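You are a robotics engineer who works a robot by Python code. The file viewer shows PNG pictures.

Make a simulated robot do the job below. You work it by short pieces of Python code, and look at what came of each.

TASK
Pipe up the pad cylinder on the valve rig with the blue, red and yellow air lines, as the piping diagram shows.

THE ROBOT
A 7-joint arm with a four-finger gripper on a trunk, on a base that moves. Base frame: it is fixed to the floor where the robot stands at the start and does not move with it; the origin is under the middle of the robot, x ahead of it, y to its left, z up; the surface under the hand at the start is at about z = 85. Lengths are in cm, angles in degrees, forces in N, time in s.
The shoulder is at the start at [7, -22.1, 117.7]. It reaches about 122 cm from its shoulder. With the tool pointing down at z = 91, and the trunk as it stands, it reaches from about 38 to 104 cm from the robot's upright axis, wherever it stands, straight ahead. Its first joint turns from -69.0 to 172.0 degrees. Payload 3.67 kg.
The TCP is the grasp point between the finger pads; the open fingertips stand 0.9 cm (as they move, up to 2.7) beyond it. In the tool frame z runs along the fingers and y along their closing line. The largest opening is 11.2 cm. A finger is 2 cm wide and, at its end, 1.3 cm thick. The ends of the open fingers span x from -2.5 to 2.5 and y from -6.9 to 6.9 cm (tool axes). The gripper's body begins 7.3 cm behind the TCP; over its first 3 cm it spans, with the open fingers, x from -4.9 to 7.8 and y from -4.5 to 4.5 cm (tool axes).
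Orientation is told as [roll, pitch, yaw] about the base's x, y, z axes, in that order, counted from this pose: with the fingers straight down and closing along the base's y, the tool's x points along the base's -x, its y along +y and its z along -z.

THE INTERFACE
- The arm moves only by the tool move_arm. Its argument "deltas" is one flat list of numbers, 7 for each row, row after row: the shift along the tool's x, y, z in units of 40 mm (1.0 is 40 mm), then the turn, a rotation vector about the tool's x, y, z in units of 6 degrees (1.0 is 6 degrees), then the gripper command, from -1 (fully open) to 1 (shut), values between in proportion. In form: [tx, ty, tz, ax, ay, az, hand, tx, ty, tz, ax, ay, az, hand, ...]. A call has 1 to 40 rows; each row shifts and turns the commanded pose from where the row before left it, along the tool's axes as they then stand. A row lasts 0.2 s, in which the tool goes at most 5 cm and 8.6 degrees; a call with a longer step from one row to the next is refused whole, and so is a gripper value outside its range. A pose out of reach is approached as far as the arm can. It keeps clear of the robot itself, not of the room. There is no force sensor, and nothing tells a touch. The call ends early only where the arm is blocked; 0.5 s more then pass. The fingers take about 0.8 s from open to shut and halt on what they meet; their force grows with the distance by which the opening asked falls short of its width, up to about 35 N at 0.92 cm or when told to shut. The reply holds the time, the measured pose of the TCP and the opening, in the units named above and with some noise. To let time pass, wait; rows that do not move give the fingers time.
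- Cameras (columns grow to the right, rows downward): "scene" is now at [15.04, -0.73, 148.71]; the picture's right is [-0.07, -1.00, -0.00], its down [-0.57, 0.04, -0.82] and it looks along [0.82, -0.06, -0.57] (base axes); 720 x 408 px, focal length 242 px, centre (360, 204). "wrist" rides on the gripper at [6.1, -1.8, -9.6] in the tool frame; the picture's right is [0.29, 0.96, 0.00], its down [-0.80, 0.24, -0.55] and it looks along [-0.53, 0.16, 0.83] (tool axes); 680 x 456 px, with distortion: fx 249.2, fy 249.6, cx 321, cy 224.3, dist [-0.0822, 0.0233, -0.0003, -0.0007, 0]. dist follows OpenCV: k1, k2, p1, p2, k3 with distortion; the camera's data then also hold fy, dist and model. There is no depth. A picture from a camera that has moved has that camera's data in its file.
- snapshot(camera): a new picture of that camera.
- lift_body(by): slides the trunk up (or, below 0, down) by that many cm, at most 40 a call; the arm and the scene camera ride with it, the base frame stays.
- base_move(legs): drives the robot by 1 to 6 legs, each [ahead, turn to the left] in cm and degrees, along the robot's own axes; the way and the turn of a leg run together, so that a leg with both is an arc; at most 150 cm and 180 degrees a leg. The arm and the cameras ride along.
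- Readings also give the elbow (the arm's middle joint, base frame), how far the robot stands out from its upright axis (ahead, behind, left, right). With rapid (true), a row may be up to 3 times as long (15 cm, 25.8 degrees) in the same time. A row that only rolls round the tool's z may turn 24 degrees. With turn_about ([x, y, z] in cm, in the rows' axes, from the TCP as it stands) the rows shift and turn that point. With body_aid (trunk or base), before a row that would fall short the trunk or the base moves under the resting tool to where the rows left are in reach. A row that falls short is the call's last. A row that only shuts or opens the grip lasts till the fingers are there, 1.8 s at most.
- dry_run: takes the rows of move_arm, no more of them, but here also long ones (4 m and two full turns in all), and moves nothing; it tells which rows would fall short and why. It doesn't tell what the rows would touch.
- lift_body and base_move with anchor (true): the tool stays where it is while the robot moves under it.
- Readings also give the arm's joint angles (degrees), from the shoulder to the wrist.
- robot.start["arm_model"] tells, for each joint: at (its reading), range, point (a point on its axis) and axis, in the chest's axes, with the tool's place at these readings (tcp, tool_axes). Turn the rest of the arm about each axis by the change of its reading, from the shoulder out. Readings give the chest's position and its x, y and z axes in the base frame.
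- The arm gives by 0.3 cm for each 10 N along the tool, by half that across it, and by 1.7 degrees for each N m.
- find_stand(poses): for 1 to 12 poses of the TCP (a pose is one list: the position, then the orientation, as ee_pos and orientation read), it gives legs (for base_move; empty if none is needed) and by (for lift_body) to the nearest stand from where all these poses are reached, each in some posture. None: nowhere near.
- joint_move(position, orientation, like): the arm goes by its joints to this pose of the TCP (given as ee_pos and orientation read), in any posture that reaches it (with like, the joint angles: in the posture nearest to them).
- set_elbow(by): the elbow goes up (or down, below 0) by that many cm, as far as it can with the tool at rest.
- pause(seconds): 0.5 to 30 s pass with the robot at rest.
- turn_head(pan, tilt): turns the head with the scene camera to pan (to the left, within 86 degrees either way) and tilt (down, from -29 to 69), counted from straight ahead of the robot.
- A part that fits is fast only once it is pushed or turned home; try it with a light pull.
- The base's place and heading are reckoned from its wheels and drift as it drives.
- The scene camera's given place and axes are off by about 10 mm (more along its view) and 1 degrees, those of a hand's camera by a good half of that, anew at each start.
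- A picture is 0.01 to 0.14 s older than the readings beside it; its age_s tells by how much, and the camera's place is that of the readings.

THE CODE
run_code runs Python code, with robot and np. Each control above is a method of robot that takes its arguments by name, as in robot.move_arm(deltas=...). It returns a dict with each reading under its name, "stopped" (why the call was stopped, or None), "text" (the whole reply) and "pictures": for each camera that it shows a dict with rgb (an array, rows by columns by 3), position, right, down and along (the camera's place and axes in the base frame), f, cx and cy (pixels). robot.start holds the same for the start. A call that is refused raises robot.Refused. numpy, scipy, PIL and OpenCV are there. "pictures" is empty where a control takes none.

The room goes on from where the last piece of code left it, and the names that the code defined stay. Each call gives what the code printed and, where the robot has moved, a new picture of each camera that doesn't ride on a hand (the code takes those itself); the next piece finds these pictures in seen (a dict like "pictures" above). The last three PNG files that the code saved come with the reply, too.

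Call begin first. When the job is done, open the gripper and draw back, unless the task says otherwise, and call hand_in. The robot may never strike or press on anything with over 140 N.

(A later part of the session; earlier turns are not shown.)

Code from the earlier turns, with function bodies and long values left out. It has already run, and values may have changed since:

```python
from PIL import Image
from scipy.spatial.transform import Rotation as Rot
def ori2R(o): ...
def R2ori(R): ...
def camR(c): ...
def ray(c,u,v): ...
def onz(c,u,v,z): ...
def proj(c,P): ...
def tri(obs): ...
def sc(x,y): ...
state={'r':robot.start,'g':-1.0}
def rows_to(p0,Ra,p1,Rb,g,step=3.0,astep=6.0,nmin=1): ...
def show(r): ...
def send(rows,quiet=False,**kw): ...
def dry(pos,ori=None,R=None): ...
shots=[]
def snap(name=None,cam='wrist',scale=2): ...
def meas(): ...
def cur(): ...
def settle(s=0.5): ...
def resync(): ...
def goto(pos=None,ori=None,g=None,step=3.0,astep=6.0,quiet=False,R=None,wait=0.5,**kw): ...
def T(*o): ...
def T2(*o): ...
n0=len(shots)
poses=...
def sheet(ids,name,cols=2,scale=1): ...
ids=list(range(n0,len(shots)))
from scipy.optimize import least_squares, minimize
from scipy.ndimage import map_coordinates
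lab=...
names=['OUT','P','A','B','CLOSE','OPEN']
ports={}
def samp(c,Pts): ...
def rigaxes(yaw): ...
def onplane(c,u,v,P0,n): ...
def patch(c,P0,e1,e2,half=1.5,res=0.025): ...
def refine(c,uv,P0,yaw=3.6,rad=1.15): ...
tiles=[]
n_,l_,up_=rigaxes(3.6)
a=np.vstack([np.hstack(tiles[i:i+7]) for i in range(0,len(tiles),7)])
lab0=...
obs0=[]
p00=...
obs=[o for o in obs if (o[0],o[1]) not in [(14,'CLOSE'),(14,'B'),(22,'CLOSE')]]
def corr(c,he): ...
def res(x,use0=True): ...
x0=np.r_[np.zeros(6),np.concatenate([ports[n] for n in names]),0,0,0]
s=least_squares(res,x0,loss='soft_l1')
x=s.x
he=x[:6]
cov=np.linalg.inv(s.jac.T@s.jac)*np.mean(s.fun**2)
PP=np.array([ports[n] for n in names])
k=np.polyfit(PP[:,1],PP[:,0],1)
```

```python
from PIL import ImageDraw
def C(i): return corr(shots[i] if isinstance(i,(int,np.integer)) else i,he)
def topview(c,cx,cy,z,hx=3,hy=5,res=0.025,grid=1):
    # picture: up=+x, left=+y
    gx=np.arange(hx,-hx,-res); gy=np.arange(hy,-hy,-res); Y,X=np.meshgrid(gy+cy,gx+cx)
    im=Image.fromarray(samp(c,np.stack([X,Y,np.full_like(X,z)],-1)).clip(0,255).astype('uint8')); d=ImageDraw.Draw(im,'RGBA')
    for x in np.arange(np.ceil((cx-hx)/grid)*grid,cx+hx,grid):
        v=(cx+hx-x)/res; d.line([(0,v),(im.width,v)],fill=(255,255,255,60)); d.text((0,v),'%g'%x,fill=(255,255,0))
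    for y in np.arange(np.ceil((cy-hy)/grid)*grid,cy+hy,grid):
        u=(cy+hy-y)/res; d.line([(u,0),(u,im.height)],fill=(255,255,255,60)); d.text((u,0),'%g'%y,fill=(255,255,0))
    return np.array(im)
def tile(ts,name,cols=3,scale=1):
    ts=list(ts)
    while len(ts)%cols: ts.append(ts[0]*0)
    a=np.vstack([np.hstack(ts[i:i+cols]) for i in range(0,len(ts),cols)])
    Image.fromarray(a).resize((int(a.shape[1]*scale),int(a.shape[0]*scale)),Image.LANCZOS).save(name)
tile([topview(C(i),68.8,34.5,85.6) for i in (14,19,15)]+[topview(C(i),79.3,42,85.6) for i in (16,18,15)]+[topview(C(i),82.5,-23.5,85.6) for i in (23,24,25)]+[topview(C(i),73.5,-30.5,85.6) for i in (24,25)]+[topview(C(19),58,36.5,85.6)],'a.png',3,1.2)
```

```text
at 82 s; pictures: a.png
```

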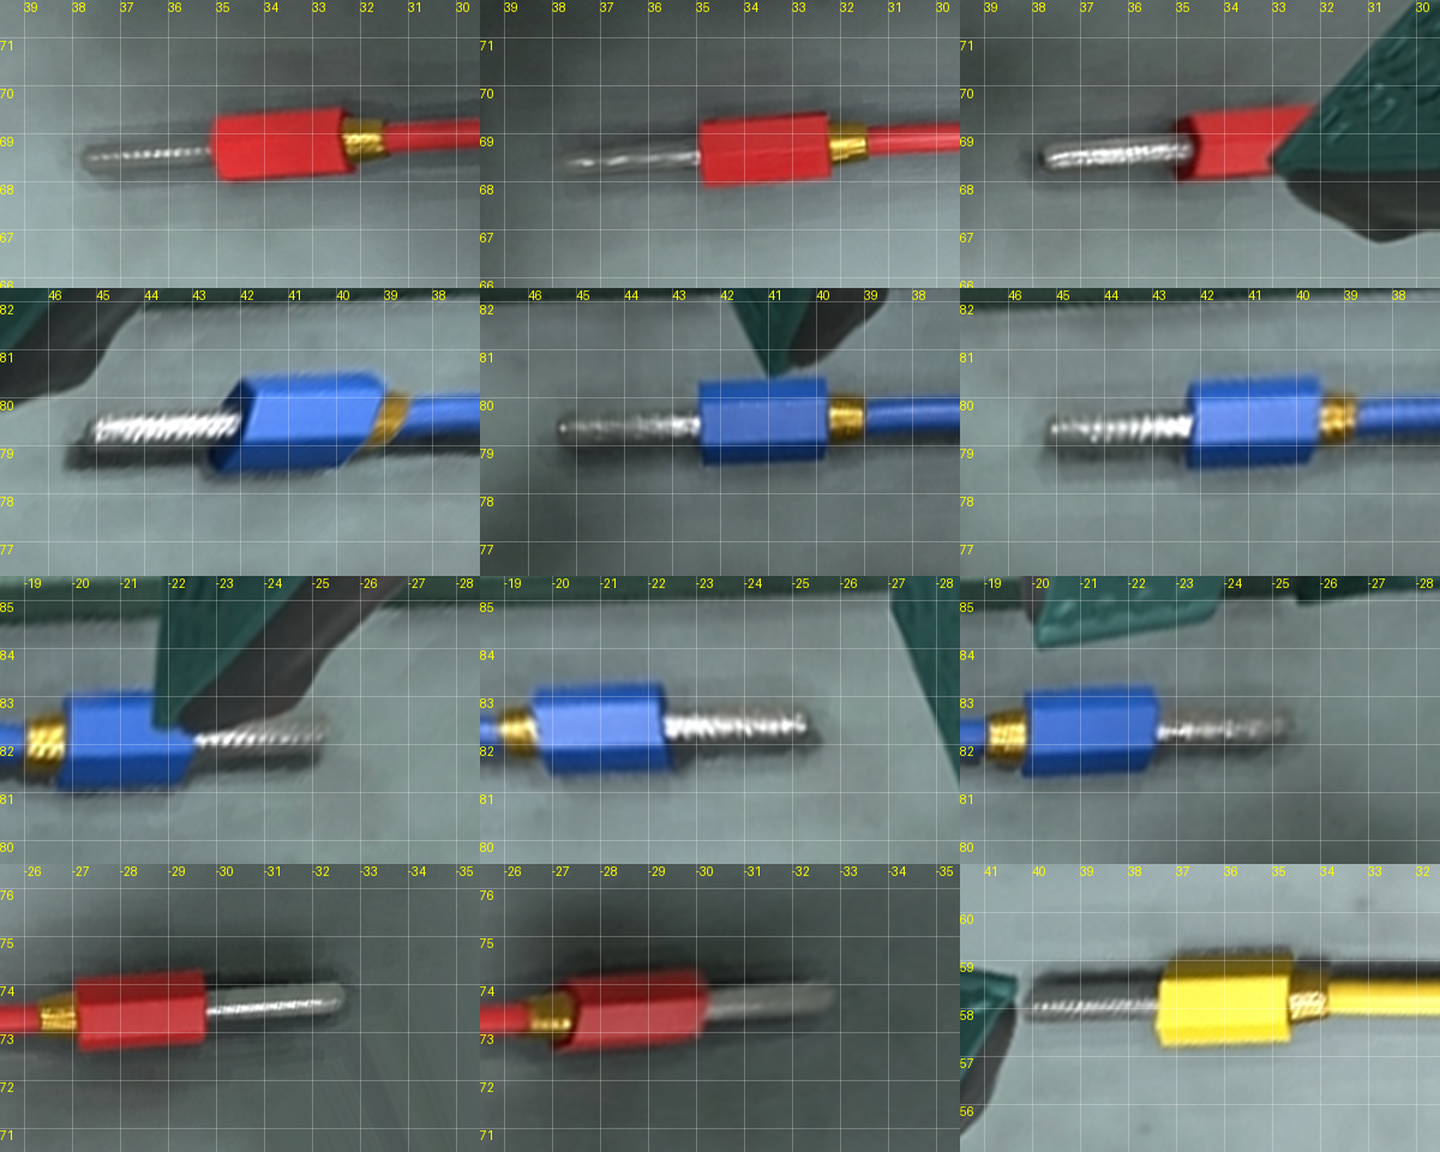

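```python
def gfor(w): return float(np.clip(1-2*w/11.2,-1,1))
def grip(g,n=1):
    state['g']=g; r=send([[0,0,0,0,0,0,g]]*n,True); r=settle(0.5); print('grip',g,'->',r['grip_width']); return r
goto([70,0,100],[0,0,2.5])
goto([68,26,96],[0,0,2.5])
grip(gfor(1.3)); c1=snap('a.png')
cs=snap(None,'scene')
u,v=proj(cs,[68,26,98])[0]
Image.fromarray(cs['rgb']).crop((u-60,v-60,u+60,v+40)).resize((960,800),Image.LANCZOS).save('b.png')
grip(gfor(4)); c2=snap('c.png')
print(c1['id'],c2['id'])
def toolpts(c,Q):
    return np.array(c['ee_pos'])+np.atleast_2d(Q)@ori2R(c['orientation']).T
print(proj(C(c1),toolpts(c1,[[0,0,0],[2.5,.65,2.7],[2.5,-.65,2.7],[-2.5,.65,2.7],[-2.5,-.65,2.7],[-5.6,0,2.2],[-2.7,0,2.2]]))*2)
```

```text
t 85.6 pos [69.88, 0.25, 100.2] ori [-0.2, -0.1, 2.2] w 11.2 J [123.5, 62.8, 57.6, 129.6, -80.0, -79.3, 60.9] stop None
   err [-0.12  0.25  0.2 ] [-0.2  -0.11 -0.3 ]
t 88.4 pos [67.92, 26.27, 96.22] ori [-0.2, -0.1, 2.2] w 11.2 J [114.4, 30.8, 64.8, 126.2, -79.6, -68.5, 88.0] stop None
   err [-0.08  0.27  0.22] [-0.2  -0.11 -0.3 ]
grip 0.7678571428571428 -> 1.34
grip 0.2857142857142857 -> 3.95
26 28
[[652.4  450.72]
 [703.04 316.07]
 [653.21 301.96]
 [647.21 471.8 ]
 [605.27 462.31]
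 [601.65 550.55]
 [624.31 482.41]]
at 92 s; pictures: scene, a.png, b.png, c.png
```

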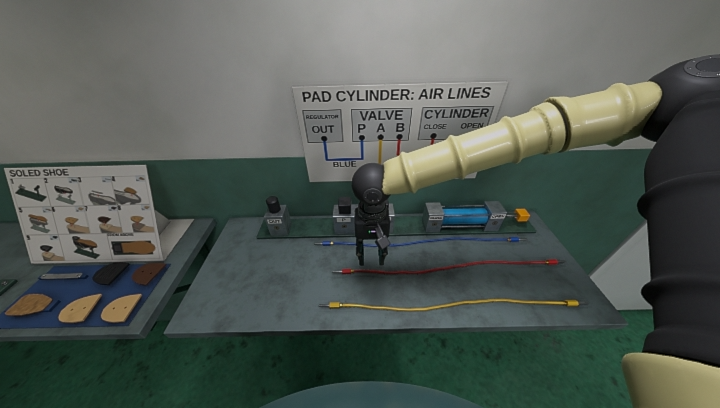

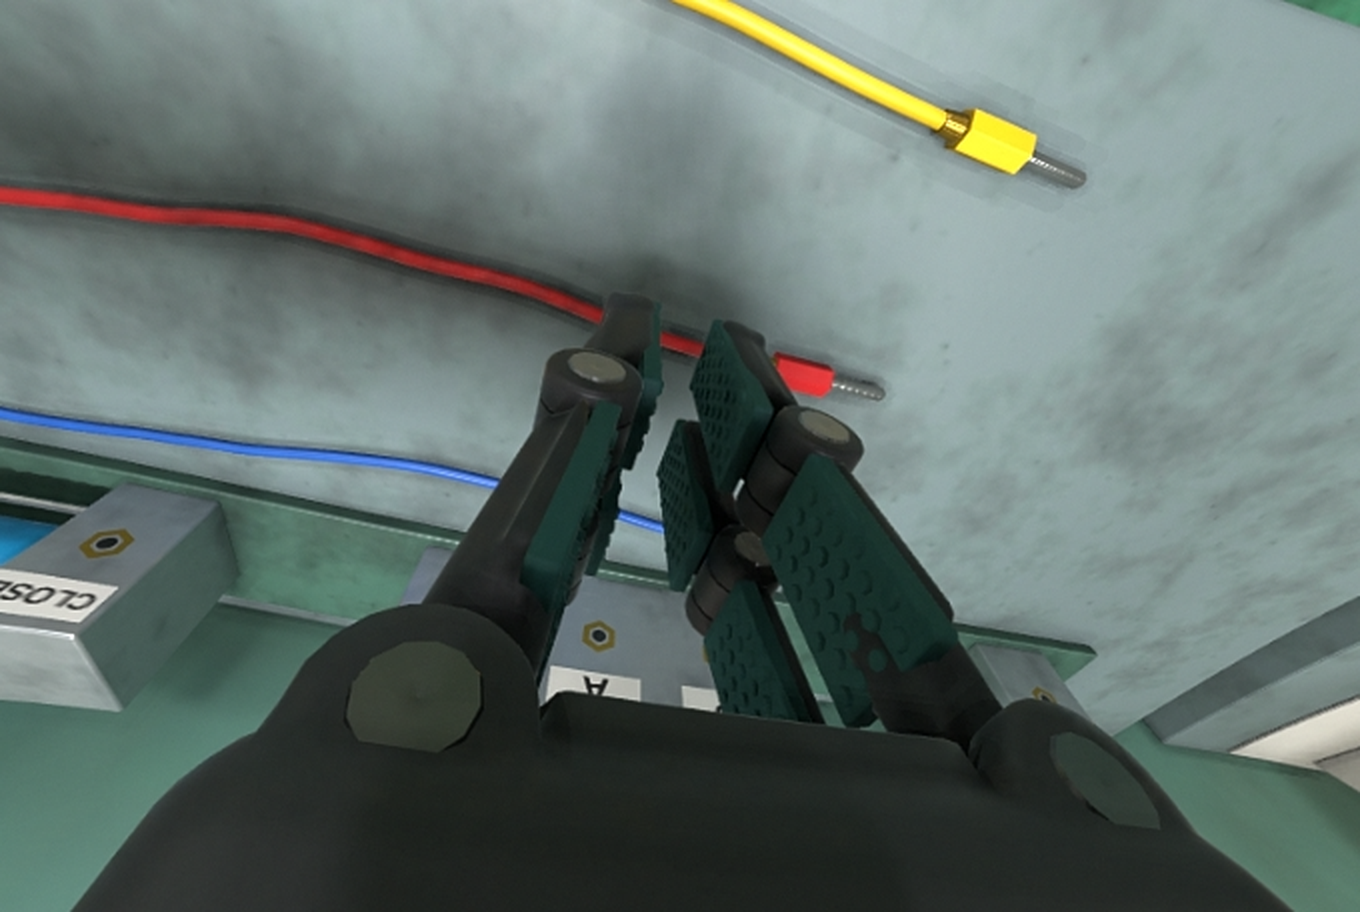

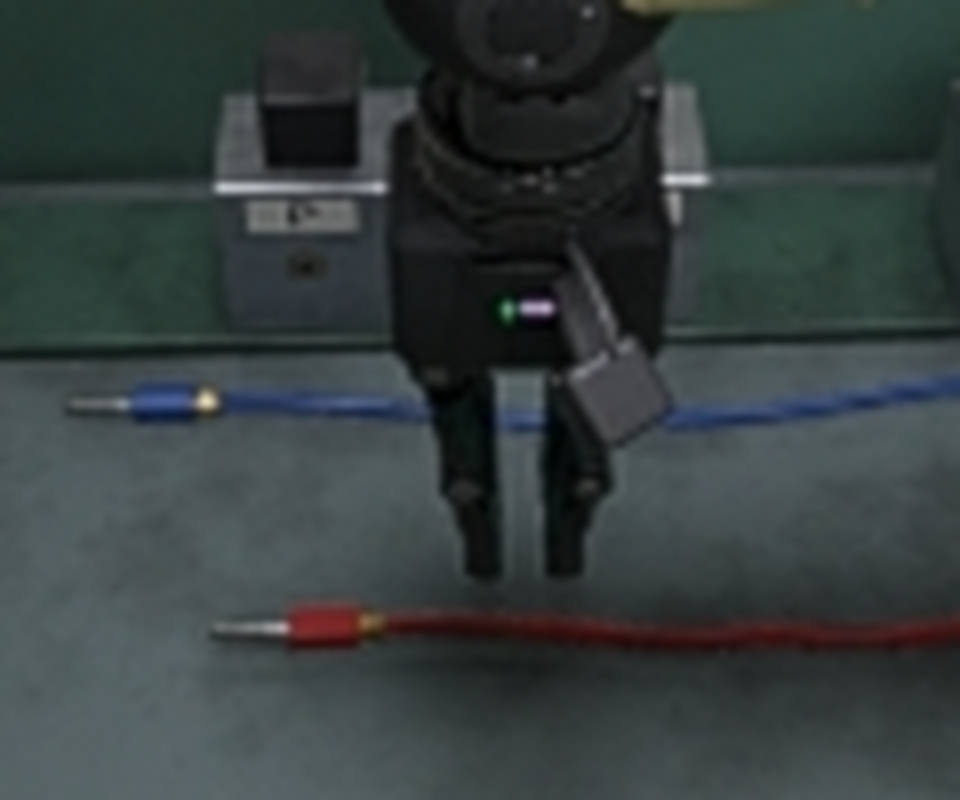

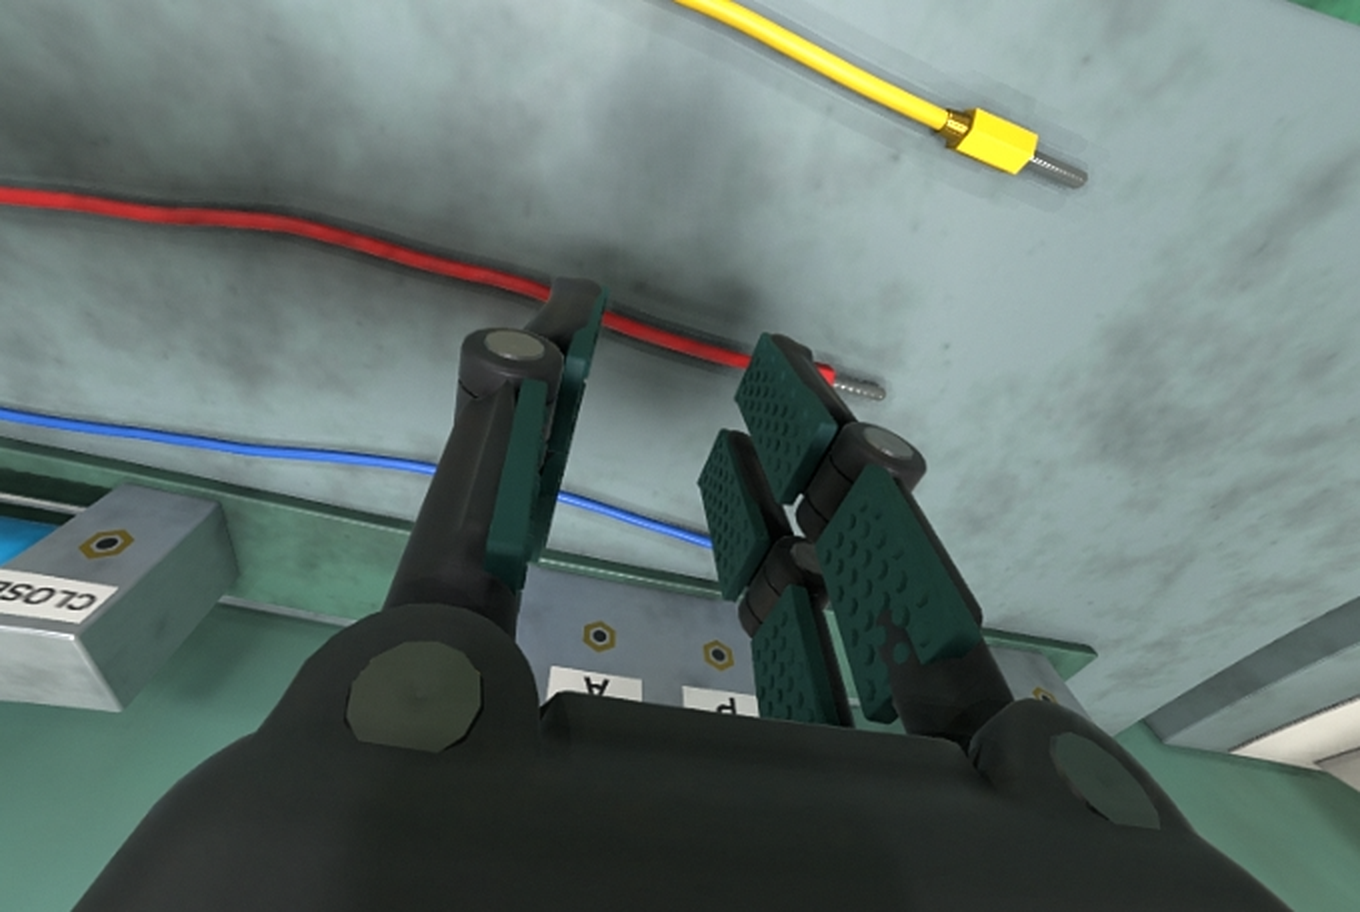

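```python
for c in shots:
    if c['cam']!='wrist':continue
    R=ori2R(c['orientation']); print(c['id'],R.T@(c['position']-np.array(c['ee_pos'])), np.round((R.T@camR(c)).T.ravel()*100,2),c['age_s'])
```

```text
0 [ 6.26 -1.82 -9.86] [ 28.8   95.76   0.09 -79.65  24.01 -55.49 -53.16  15.91  83.19] 0.025
1 [ 6.15 -1.82 -9.57] [ 28.85  95.74  -0.28 -79.7   23.85 -55.49 -53.07  16.24  83.19] 0.04
2 [ 6.18 -1.7  -9.66] [ 28.72  95.79   0.21 -79.73  24.02 -55.37 -53.08  15.74  83.27] 0.038
3 [ 6.02 -1.7  -9.69] [ 28.85  95.75   0.03 -79.73  24.04 -55.36 -53.02  15.96  83.27] 0.046
4 [ 5.99 -1.7  -9.83] [ 28.52  95.84   0.   -79.78  23.75 -55.42 -53.12  15.8   83.23] 0.051
5 [ 6.19 -1.71 -9.85] [ 28.87  95.74   0.04 -79.61  24.04 -55.52 -53.17  15.99  83.17] 0.032
6 [ 6.12 -1.83 -9.66] [ 28.73  95.79  -0.28 -79.82  23.77 -55.34 -52.94  16.11  83.29] 0.045
7 [ 6.03 -1.76 -9.77] [ 28.89  95.73   0.02 -79.7   24.08 -55.39 -53.03  15.99  83.26] 0.043
14 [ 6.1  -1.88 -9.65] [ 28.72  95.78  -0.05 -79.76  23.89 -55.38 -53.04  15.95  83.25] 0.025
15 [ 6.12 -1.93 -9.68] [ 28.85  95.75   0.11 -79.65  24.06 -55.46 -53.13  15.92  83.21] 0.039
16 [ 6.01 -1.89 -9.83] [ 28.86  95.74  -0.05 -79.75  24.02 -55.34 -52.98  16.02  83.28] 0.036
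17 [ 6.02 -1.76 -9.71] [ 28.79  95.76  -0.07 -79.68  23.91 -55.49 -53.12  16.04  83.2 ] 0.051
18 [ 6.03 -1.72 -9.82] [ 28.84  95.74  -0.18 -79.77  23.92 -55.37 -52.96  16.11  83.28] 0.047
19 [ 5.91 -1.88 -9.81] [ 29.05  95.69  -0.01 -79.71  24.19 -55.34 -52.95  16.08  83.29] 0.028
20 [ 6.06 -1.7  -9.75] [ 28.7   95.79   0.03 -79.85  23.94 -55.22 -52.91  15.82  83.37] 0.025
21 [ 6.1  -1.85 -9.63] [ 28.8   95.77   0.03 -79.69  23.98 -55.44 -53.1   15.95  83.23] 0.023
22 [ 6.2  -1.8  -9.73] [ 28.95  95.72   0.27 -79.68  24.26 -55.34 -53.04  15.81  83.29] 0.054
23 [ 6.15 -1.77 -9.76] [ 28.85  95.75  -0.05 -79.9   24.05 -55.11 -52.76  15.94  83.44] 0.034
24 [ 5.97 -1.81 -9.82] [ 28.74  95.79  -0.11 -79.56  23.8  -55.71 -53.33  16.11  83.03] 0.032
25 [ 6.14 -1.88 -9.82] [ 28.91  95.73   0.17 -79.72  24.19 -55.32 -53.    15.85  83.3 ] 0.044
26 [ 6.02 -1.74 -9.75] [ 28.71  95.79  -0.16 -79.77  23.83 -55.4  -53.03  16.04  83.24] 0.045
28 [ 6.01 -1.71 -9.79] [ 28.71  95.79  -0.2  -79.78  23.81 -55.39 -53.01  16.06  83.25] 0.037
at 92 s; pictures: none, as the robot has not moved
```

```python
W=[c for c in shots if c['cam']=='wrist' and c['id']>=4]
t_tc=np.mean([ori2R(c['orientation']).T@(c['position']-np.array(c['ee_pos'])) for c in W],0)
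R_tc=Rot.from_matrix([ori2R(c['orientation']).T@camR(c) for c in W]).mean().as_matrix()
print(t_tc)
def mix(c,a,b):
    c2=dict(c);R=ori2R(c['orientation']);pe=np.array(c['ee_pos'])+R@t_tc;Re=R@R_tc
    c2['position']=(1-a)*c['position']+a*pe
    Rc=Rot.from_matrix(camR(c)).as_matrix(); Rm=Rot.from_rotvec(b*Rot.from_matrix(Re@Rc.T).as_rotvec()).as_matrix()@Rc
    c2['right'],c2['down'],c2['along']=Rm.T; return c2
def ba(a,b):
    SS={i:mix(shots[i],a,b) for i in set(o[0] for o in obs+obs0)}
    def res(x):
        he=x[:6];P=dict(zip(names,x[6:24].reshape(6,3)));out=[]
        for i,n,uv in obs: out+=list(proj(corr(SS[i],he),P[n])[0]-uv)
        Rz=Rot.from_euler('z',x[26],degrees=True).as_matrix();c0=np.array([83,30,90])
        for i,n,uv in obs0: out+=list(proj(corr(SS[i],he),Rz@(P[n]-c0)+c0+[x[24],x[25],0])[0]-uv)
        return np.r_[out,he[:3]/0.6*.5,he[3:]/0.6*.5]
    s=least_squares(res,x0,loss='soft_l1'); print(a,b,s.x[:6],np.sqrt(np.mean(s.fun[:-6]**2))); return s
for a,b in [(0,0),(.5,.5),(1,1),(0,1),(1,0)]: ba(a,b)
```

```text
[ 6.06 -1.8  -9.76]
0 0 [-0.29 -0.25  0.23 -0.07 -0.16  0.84] 0.5331227914878665
0.5 0.5 [-0.37 -0.17  0.21  0.04 -0.11  0.78] 0.47574152606540127
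1 1 [-0.43 -0.12  0.2   0.19 -0.06  0.73] 0.6651669785508493
0 1 [-0.28 -0.2   0.16 -0.17 -0.19  0.75] 0.5469957471272922
1 0 [-0.45 -0.14  0.24  0.29 -0.04  0.82] 0.6304654468989962
at 92 s; pictures: none, as the robot has not moved
```

```python
s=ba(.5,.5); he=s.x[:6]
for k,n in enumerate(names): ports[n]=s.x[6+3*k:9+3*k]; print(n,ports[n])
def C(i): return corr(mix(shots[i] if isinstance(i,(int,np.integer)) else i,.5,.5),he)
def crop(c,u0,v0,u1,v1,sc=4,marks=None):
    if isinstance(c,(int,np.integer)): c=shots[c]
    u0,v0,u1,v1=[int(round(a)) for a in (u0,v0,u1,v1)]
    im=Image.fromarray(c['rgb']).crop((u0,v0,u1,v1)).resize(((u1-u0)*sc,(v1-v0)*sc),Image.BICUBIC); d=ImageDraw.Draw(im,'RGBA')
    st=10 if sc>=4 else 20
    for u in range(-(-u0//st)*st,u1,st): x=(u-u0+.5)*sc; d.line([(x,0),(x,6)],fill=(255,255,0)); d.text((x-8,6),str(u),fill=(255,255,0))
    for v in range(-(-v0//st)*st,v1,st): y=(v-v0+.5)*sc; d.line([(0,y),(6,y)],fill=(255,255,0)); d.text((8,y-5),str(v),fill=(255,255,0))
    if marks is not None:
        for u,v in marks:
            x=(u-u0+.5)*sc-.5;y=(v-v0+.5)*sc-.5; d.ellipse([x-1.5,y-1.5,x+1.5,y+1.5],fill=(255,0,255))
    return np.array(im)
n_,l_,up_=rigaxes(2.5)
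def box(c,P,d0,d1,w,h0,h1):
    pts=[]
    for d in (d0,d1):
        for y in (-w,w):
            for z in np.linspace(h0,h1,6): pts.append(P+n_*d+l_*y+up_*z)
    return proj(c,pts)
def cyl(c,P,d,r,h):
    a=np.linspace(0,6.28,24); return proj(c,[P+n_*(d+r*np.cos(t))+l_*r*np.sin(t)+up_*h for t in a])
tile([crop(16,230,170,380,350,4,np.vstack([box(C(16),ports['OUT'],0,7,3,-4.5,4.5),cyl(C(16),ports['OUT'],3.5,1.8,9.5)])),
      crop(15,530,150,680,330+0,4,np.vstack([box(C(15),ports['OUT'],0,7,3,-4.5,4.5),cyl(C(15),ports['OUT'],3.5,1.8,9.5)])),
      crop(20,180,170,330,350,4,np.vstack([box(C(20),ports['A'],0,7,10,-4.5,4.5),box(C(20),ports['B'],1.5,5,1.8,4.5,8.5)])),
      crop(14,260,200,410,380,4,np.vstack([box(C(14),ports['A'],0,7,10,-4.5,4.5),box(C(14),ports['P'],1.5,5,1.8,4.5,8.5)]))],'a.png',2)
tile([crop(26,280,130,400,250,6),crop(28,280,130,400,250,6)],'b.png',2)
tile([crop(21,130,110,250,230,6),crop(21,390,180,510,300,6)],'c.png',2)
```

```text
0.5 0.5 [-0.37 -0.17  0.21  0.04 -0.11  0.78] 0.47574152606540127
OUT [82.34 57.59 89.9 ]
P [83.26 35.12 89.97]
A [83.56 28.63 89.96]
B [83.89 22.11 89.95]
CLOSE [84.57  5.13 89.98]
OPEN [ 85.58 -14.83  89.9 ]
at 92 s; pictures: a.png, b.png, c.png
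```

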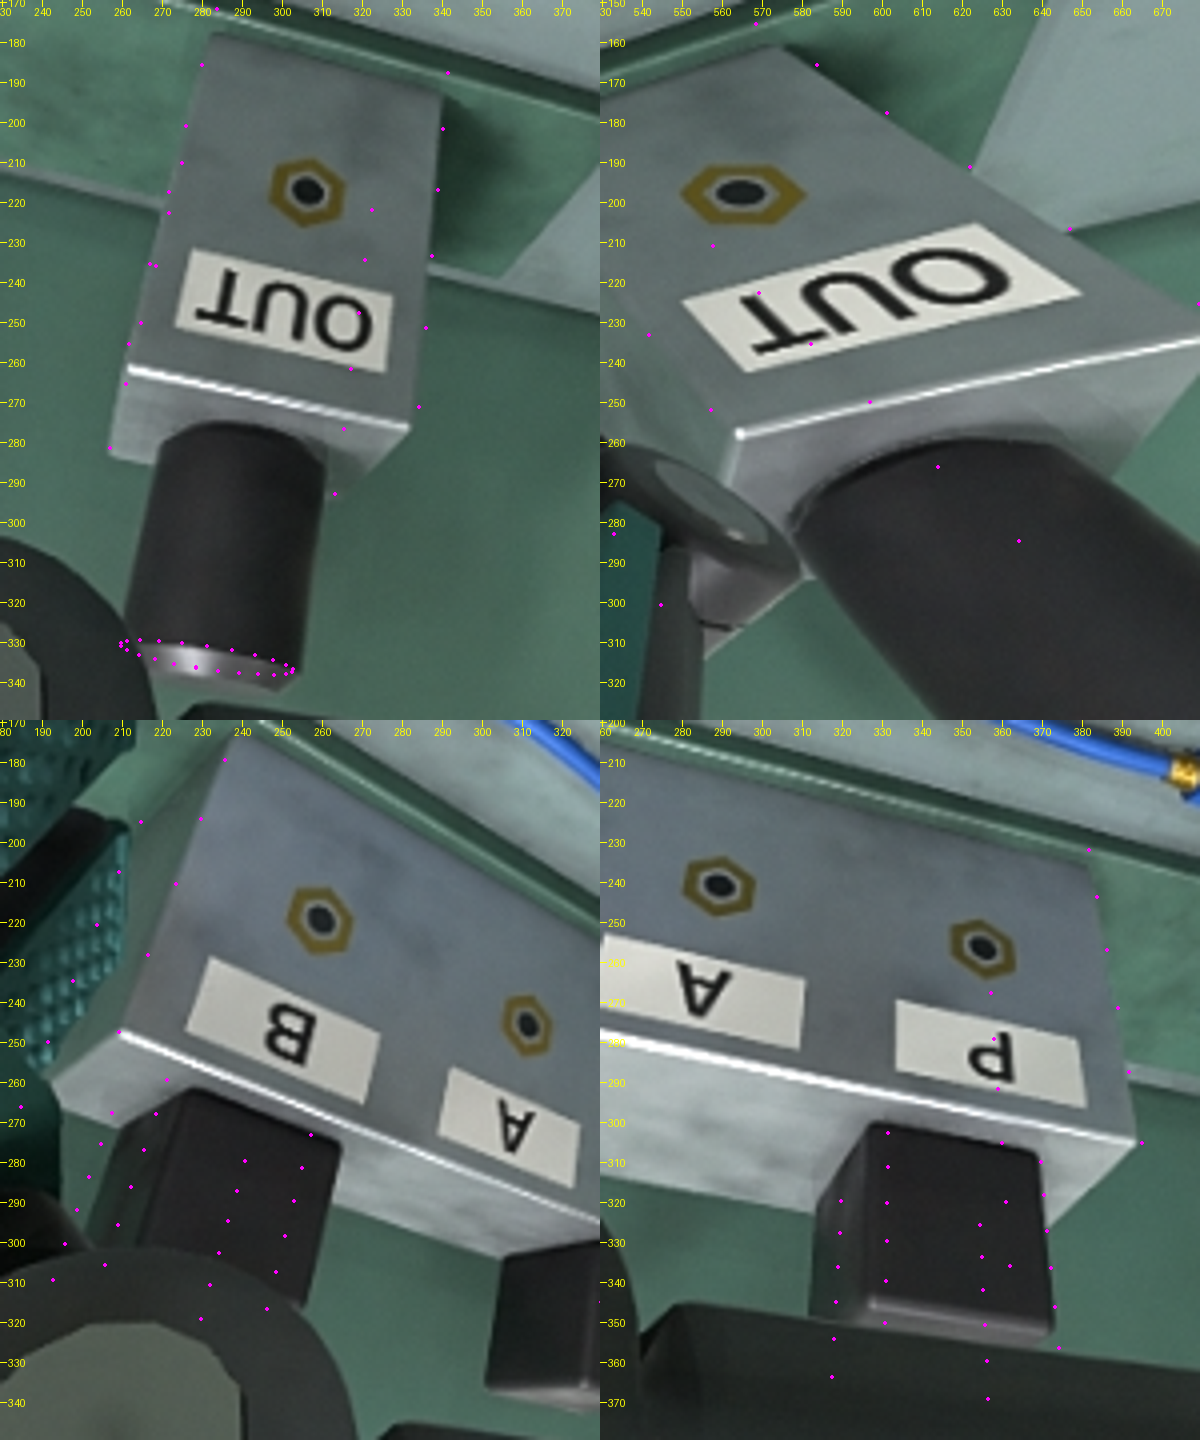

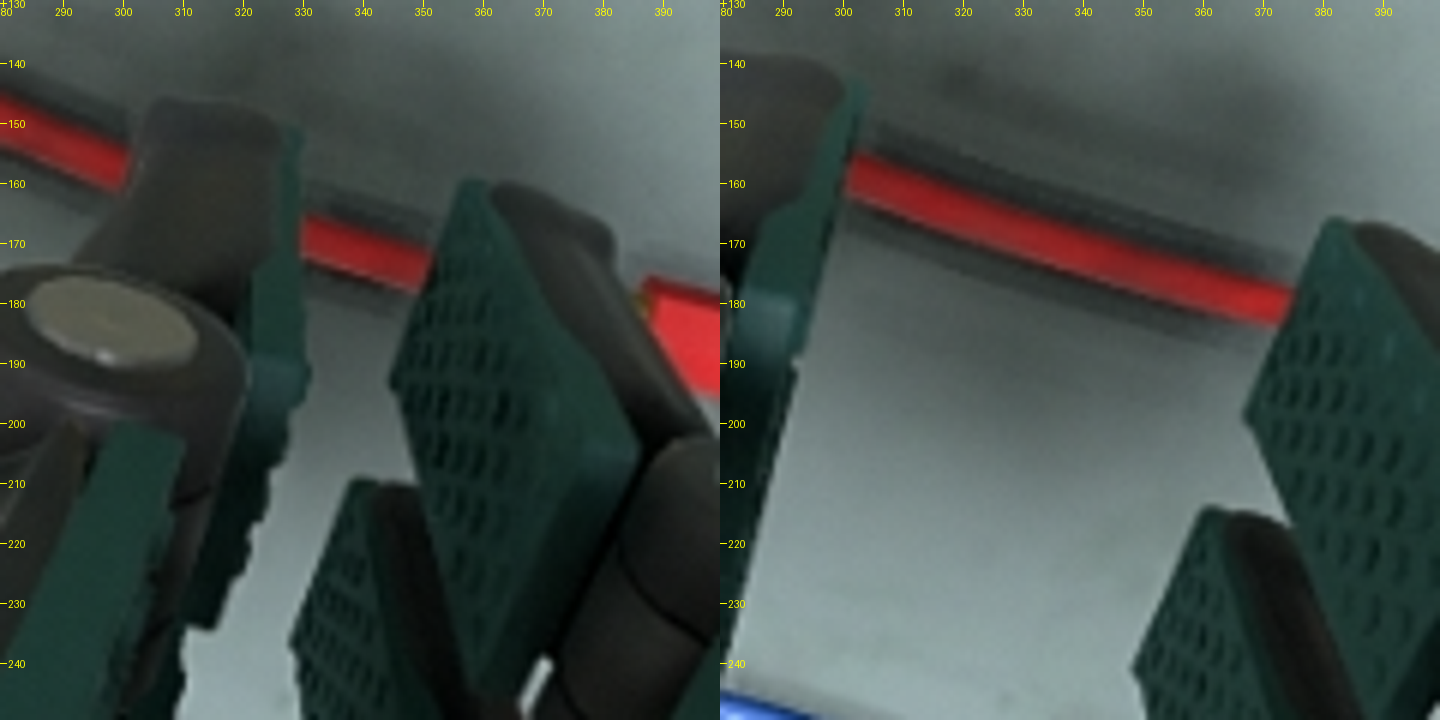

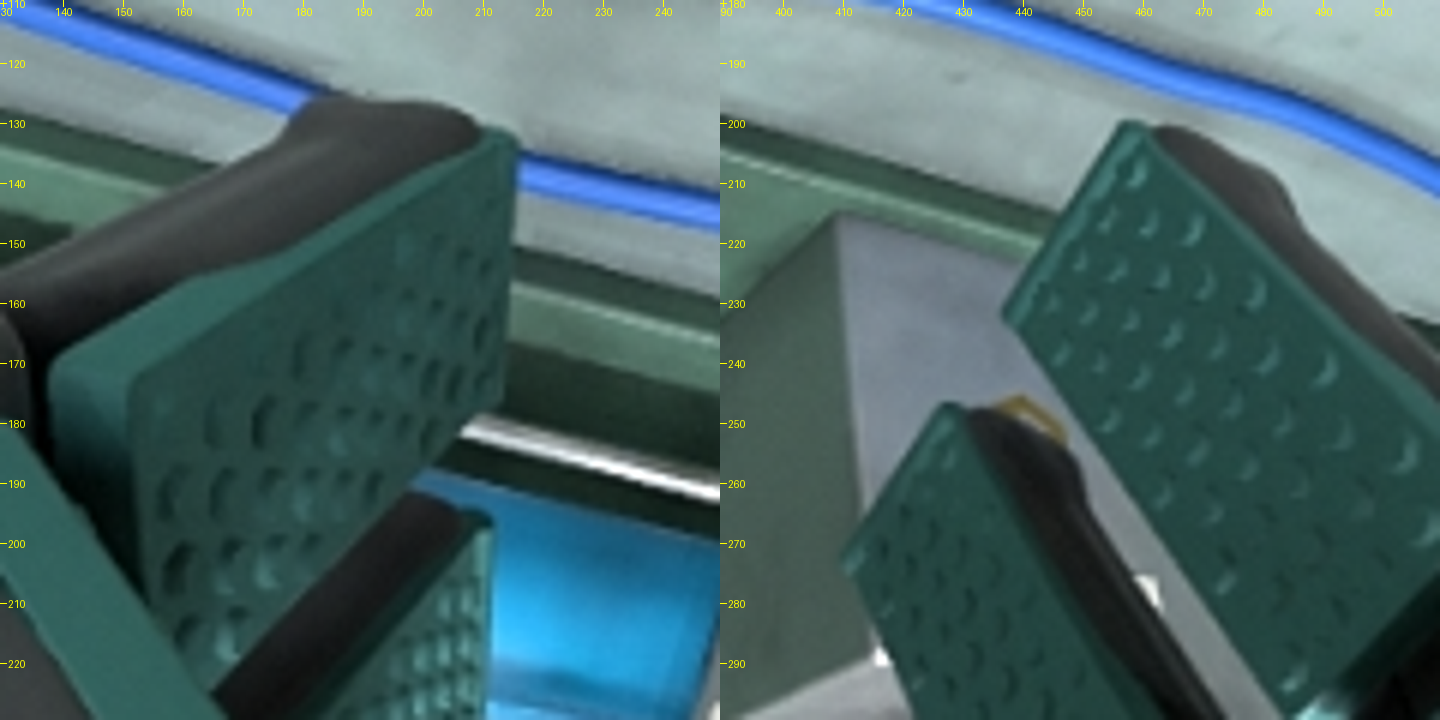

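```python
def toolcam():
    c=dict(shots[26]); c['position']=t_tc.copy(); c['right'],c['down'],c['along']=R_tc.T; return corr(c,he)
TC=toolcam(); print(TC['position'])
for w,L,Rr in [(1.34,(329.7,151.5),[(357.3,159.5),(344.3,193),(338,209.5),(327.7,236.5)]),(3.95,(304,144),[(381,166),(366.5,198.7),(360.5,214),(348,241)]),(11.2,(216,134),[(456.5,200),(436.3,231.7),(427,247),(409.3,272)])]:
    def f(x): return np.r_[proj(TC,[x[0],x[2]-w/2,x[1]])[0]-L,proj(TC,[x[0],x[2]+w/2,x[1]])[0]-Rr[0]]
    s=least_squares(f,[2.5,2,0]); print(w,'x,z,y0',s.x,s.fun)
    print('  ',[onplane(TC,*q,np.array([0,0,s.x[1]]),np.array([0,0,1.])) for q in [L]+Rr])
    zt={1.34:2.7,3.95:2.65,11.2:0.9}[w]
    print('  ',[onplane(TC,*q,np.array([0,0,zt]),np.array([0,0,1.])) for q in [L]+Rr])
```

```text
[ 5.99 -2.16 -9.49]
1.34 x,z,y0 [ 2.78  1.71 -0.08] [-0.01  0.03  0.01 -0.03]
   [array([ 2.78, -0.75,  1.71]), array([2.77, 0.59, 1.71]), array([0.97, 0.57, 1.71]), array([-0.02,  0.56,  1.71]), array([-1.83,  0.55,  1.71])]
   [array([ 2.49, -0.63,  2.7 ]), array([2.49, 0.83, 2.7 ]), array([0.53, 0.81, 2.7 ]), array([-0.55,  0.8 ,  2.7 ]), array([-2.51,  0.79,  2.7 ])]
3.95 x,z,y0 [2.61 2.36 0.03] [ 0.02 -0.06 -0.02  0.06]
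   [array([ 2.6 , -1.94,  2.36]), array([2.61, 2.01, 2.36]), array([0.69, 1.98, 2.36]), array([-0.29,  2.02,  2.36]), array([-2.26,  1.97,  2.36])]
   [array([ 2.52, -1.94,  2.65]), array([2.53, 2.11, 2.65]), array([0.56, 2.09, 2.65]), array([-0.45,  2.12,  2.65]), array([-2.47,  2.08,  2.65])]
11.2 x,z,y0 [2.51 0.82 0.07] [ 0.1  -0.4  -0.14  0.46]
   [array([ 2.49, -5.53,  0.82]), array([2.54, 5.66, 0.82]), array([0.61, 5.67, 0.82]), array([-0.43,  5.71,  0.82]), array([-2.37,  5.64,  0.82])]
   [array([ 2.47, -5.56,  0.9 ]), array([2.51, 5.72, 0.9 ]), array([0.57, 5.73, 0.9 ]), array([-0.48,  5.77,  0.9 ]), array([-2.43,  5.7 ,  0.9 ])]
at 92 s; pictures: none, as the robot has not moved
```

```python
ex=np.array([1.,0,0])
for nm,q in dict(cap=(298,183),capL=(271,183),capR=(321,193),tipouter=(302,151),tipbot=(312,146),capRt=(411.5,213),capRtO=(431,224)).items(): print(nm,onplane(TC,*q,ex*2.5,ex))
for nm,q in dict(cap=(257,173),capL=(230,176),capR=(281,183),tipouter=(276,143),capRt=(441,221),capRtO=(463,232),base=(207,348)).items(): print(nm,onplane(TC,*q,ex*2.5,ex))
tile([topview(C(i),81,41,85.0,4,6) for i in (18,15,16)]+[topview(C(i),81,41,85.6,4,6) for i in (18,15,16)]+[topview(C(i),84,-21,85.0,4,6) for i in (23,24,25)]+[topview(C(i),84,-21,85.6,4,6) for i in (23,24,25)],'a.png',3,1)
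```

```text
cap [ 2.5  -1.9  -1.86]
capL [ 2.5  -2.72 -2.35]
capR [ 2.5  -1.11 -2.16]
tipouter [ 2.5  -1.97  1.57]
tipbot [ 2.5  -1.54  2.77]
capRt [ 2.5   2.29 -1.87]
capRtO [ 2.5   2.91 -2.34]
cap [ 2.5  -3.26 -1.89]
capL [ 2.5  -3.93 -2.56]
capR [ 2.5  -2.43 -2.18]
tipouter [ 2.5  -3.17  1.7 ]
capRt [ 2.5   3.54 -1.88]
capRtO [ 2.5   4.28 -2.3 ]
base [ 2.5  -2.74 -7.69]
at 92 s; pictures: a.png
```

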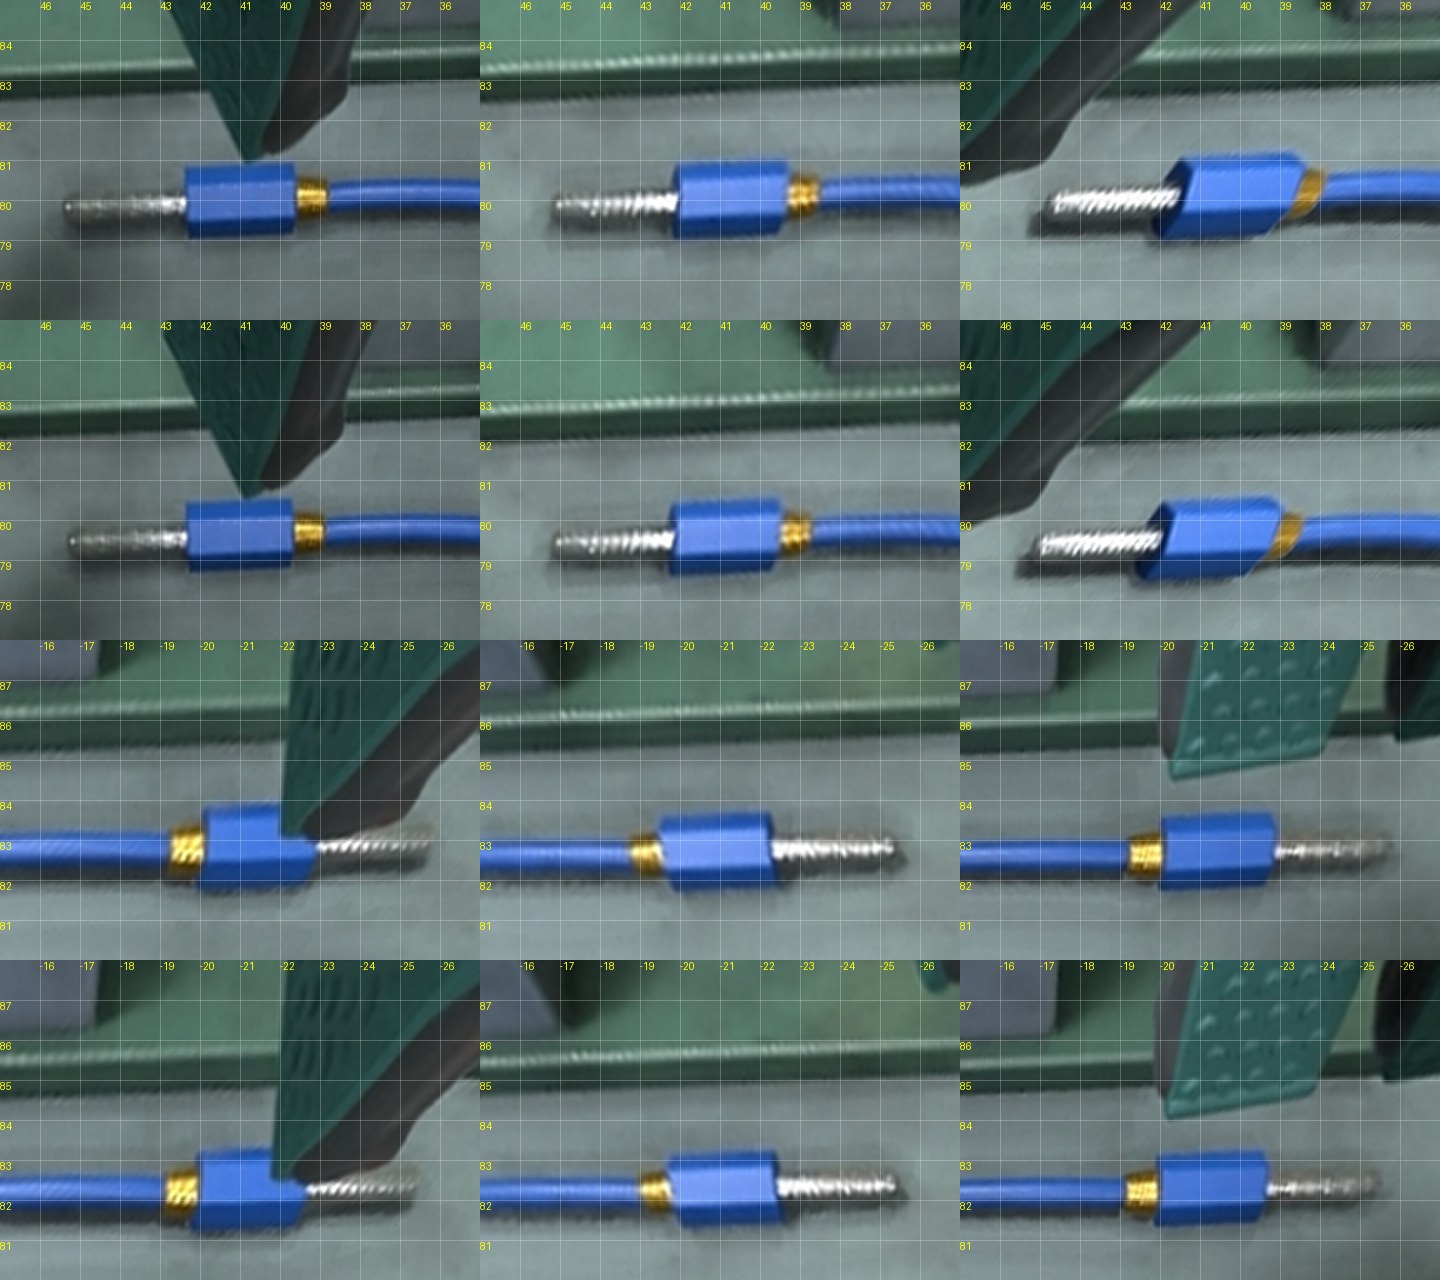

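```python
def best(c):
    m=mix(c,.5,.5); R=Rot.from_matrix(camR(m)).as_matrix()@R_tc.T
    return m['position']-R@t_tc,R
def look(name=None):
    c=snap(name); return c
def sync():
    c=snap(); state['cmd']=best(c); return c
def place(pos,R,n=2,step=3.0,astep=6.0,tol=0.06):
    for k in range(n):
        goto(pos,R=R,quiet=True,step=step,astep=astep); c=sync(); p,Rm=state['cmd']
        e=p-np.array(pos); ea=np.degrees(Rot.from_matrix(Rm@R.T).as_rotvec())
        if np.abs(e).max()<tol and np.abs(ea).max()<0.3: break
    print('at',p,R2ori(Rm),'err',e,ea,'w',state['r']['grip_width'],'J',state['r']['joint angles'],'id',c['id'])
    return c
def dvec(yaw): a=np.radians(yaw); return np.array([np.cos(a),np.sin(a),0])
def graspR(yaw,tilt=0): return Rot.from_rotvec(dvec(yaw)*np.radians(tilt)).as_matrix()@ori2R([0,0,yaw])
def grasp_pose(B,yaw,xb=-3.0,tilt=0,yo=0,zt=2.2):
    R=graspR(yaw,tilt); return np.array(B)-R@np.array([xb,yo,zt]),R
def plug_marks(c,B,d):
    d=np.array(d);B=np.array(B); return proj(c,[B+d*t for t in (-3.4,-2.6,0,2.85)])
grip(gfor(2.6))
B=np.array([79.55,42.3,85.6]); yaw=92.5
P,R=grasp_pose(B,yaw,-3.2,-4,yo=-0.2); print(P,R[:,2])
goto([72,36,99],R=R)
c=place(P+[-0.6,0,7.5],R)
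tile([crop(c,200,130,440,330,4,plug_marks(C(c),B,dvec(yaw)))],'a.png',1)
cs=snap(None,'scene'); u,v=proj(cs,P+[0,0,10])[0]
tile([crop(cs,u-60,v-50,u+60,v+50,8)],'b.png',1)
tile([topview(C(c),79.5,42,85.6,4,6,0.015)],'c.png',1)
```

```text
grip 0.5357142857142856 -> 2.56
[79.34 39.09 87.78] [ 0.07  0.   -1.  ]
t 96.9 pos [72.1, 36.18, 99.25] ori [-4.2, -0.1, 92.1] w 2.56 J [110.0, 21.4, 73.4, 116.4, -81.3, -74.0, 1.0] stop None
   err [0.1  0.18 0.25] [ 0.11 -0.2  -0.4 ]
at [78.71 39.15 95.29] [-4.19 -0.1  92.61] err [-0.03  0.06  0.01] [ 0.11 -0.19  0.11] w 2.56 J [106.3, 17.3, 71.2, 106.1, -82.6, -72.3, -5.4] id 30
at 99 s; pictures: scene, a.png, b.png, c.png
```

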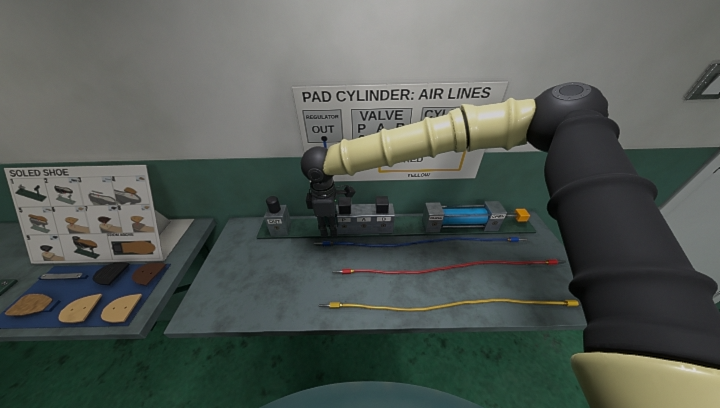

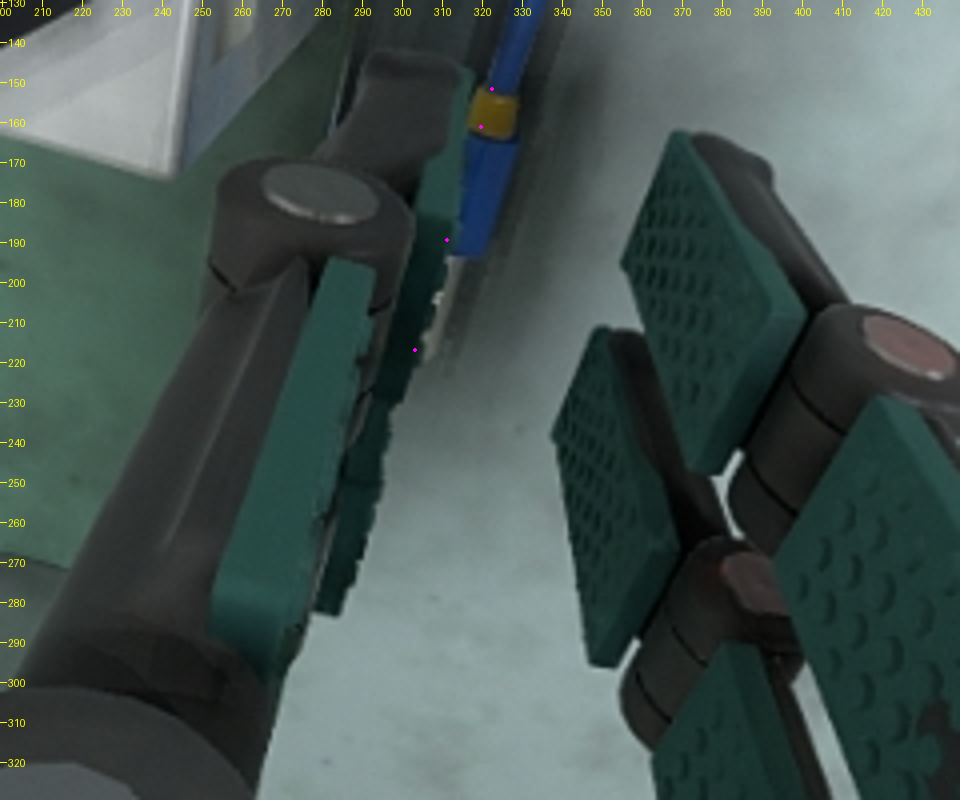

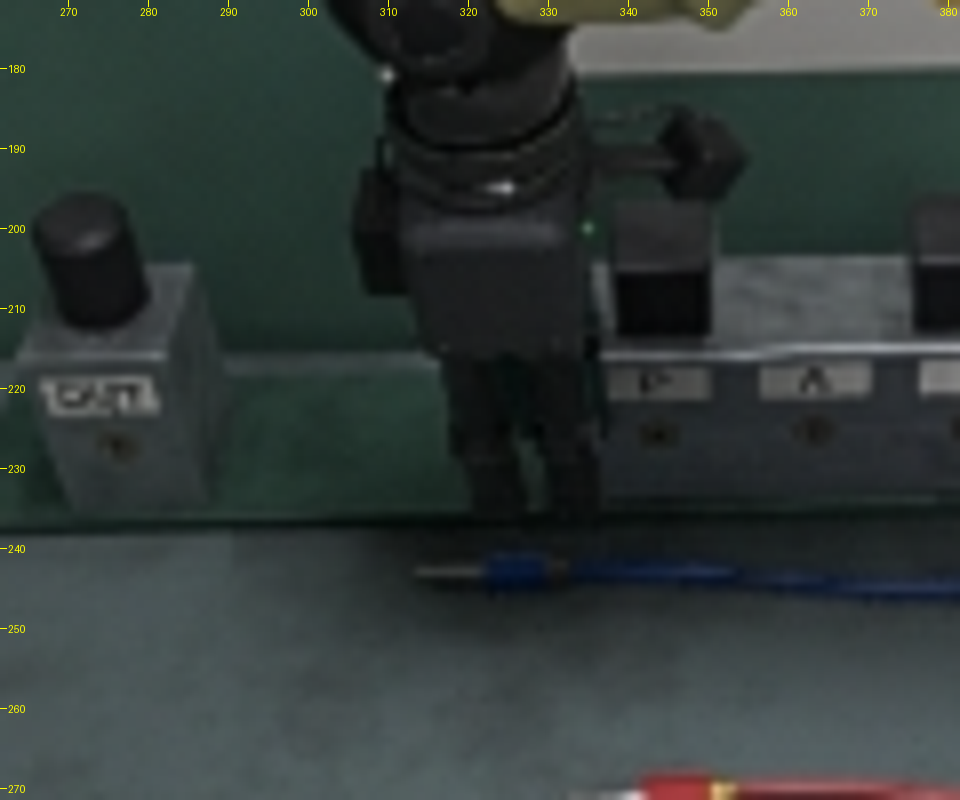

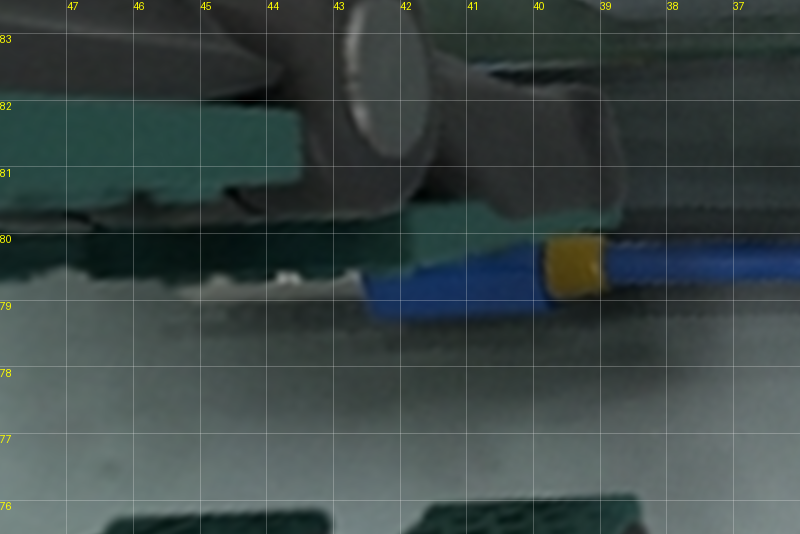

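```python
B=np.array([79.47,42.33,85.6]); yaw=92.5
P,R=grasp_pose(B,yaw,-3.2,-4,yo=-0.2)
c=place(P+[-0.1,0,2.5],R,step=1.5)
t1=crop(c,240,130,420,310,4,plug_marks(C(c),B,dvec(yaw)))
c=place(P+[0,0,0.1],R,step=0.7,n=1)
t2=crop(c,240,130,420,310,4,plug_marks(C(c),B,dvec(yaw)))
tile([t1,t2],'a.png',2)
cs=snap(None,'scene'); u,v=proj(cs,P+[0,0,4])[0]
tile([crop(cs,u-60,v-50,u+60,v+50,8)],'b.png',1)
```

```text
at [79.09 39.03 90.22] [-3.97  0.15 92.28] err [-0.06 -0.08 -0.06] [-0.15  0.03 -0.22] w 2.56 J [102.6, 16.5, 69.3, 104.9, -86.4, -70.5, -4.5] id 33
at [79.23 39.15 87.92] [-4.02  0.23 92.25] err [-0.03  0.03  0.04] [-0.23 -0.03 -0.25] w 2.56 J [101.7, 15.8, 67.8, 104.4, -87.6, -68.9, -4.1] id 34
at 104 s; pictures: scene, a.png, b.png
```

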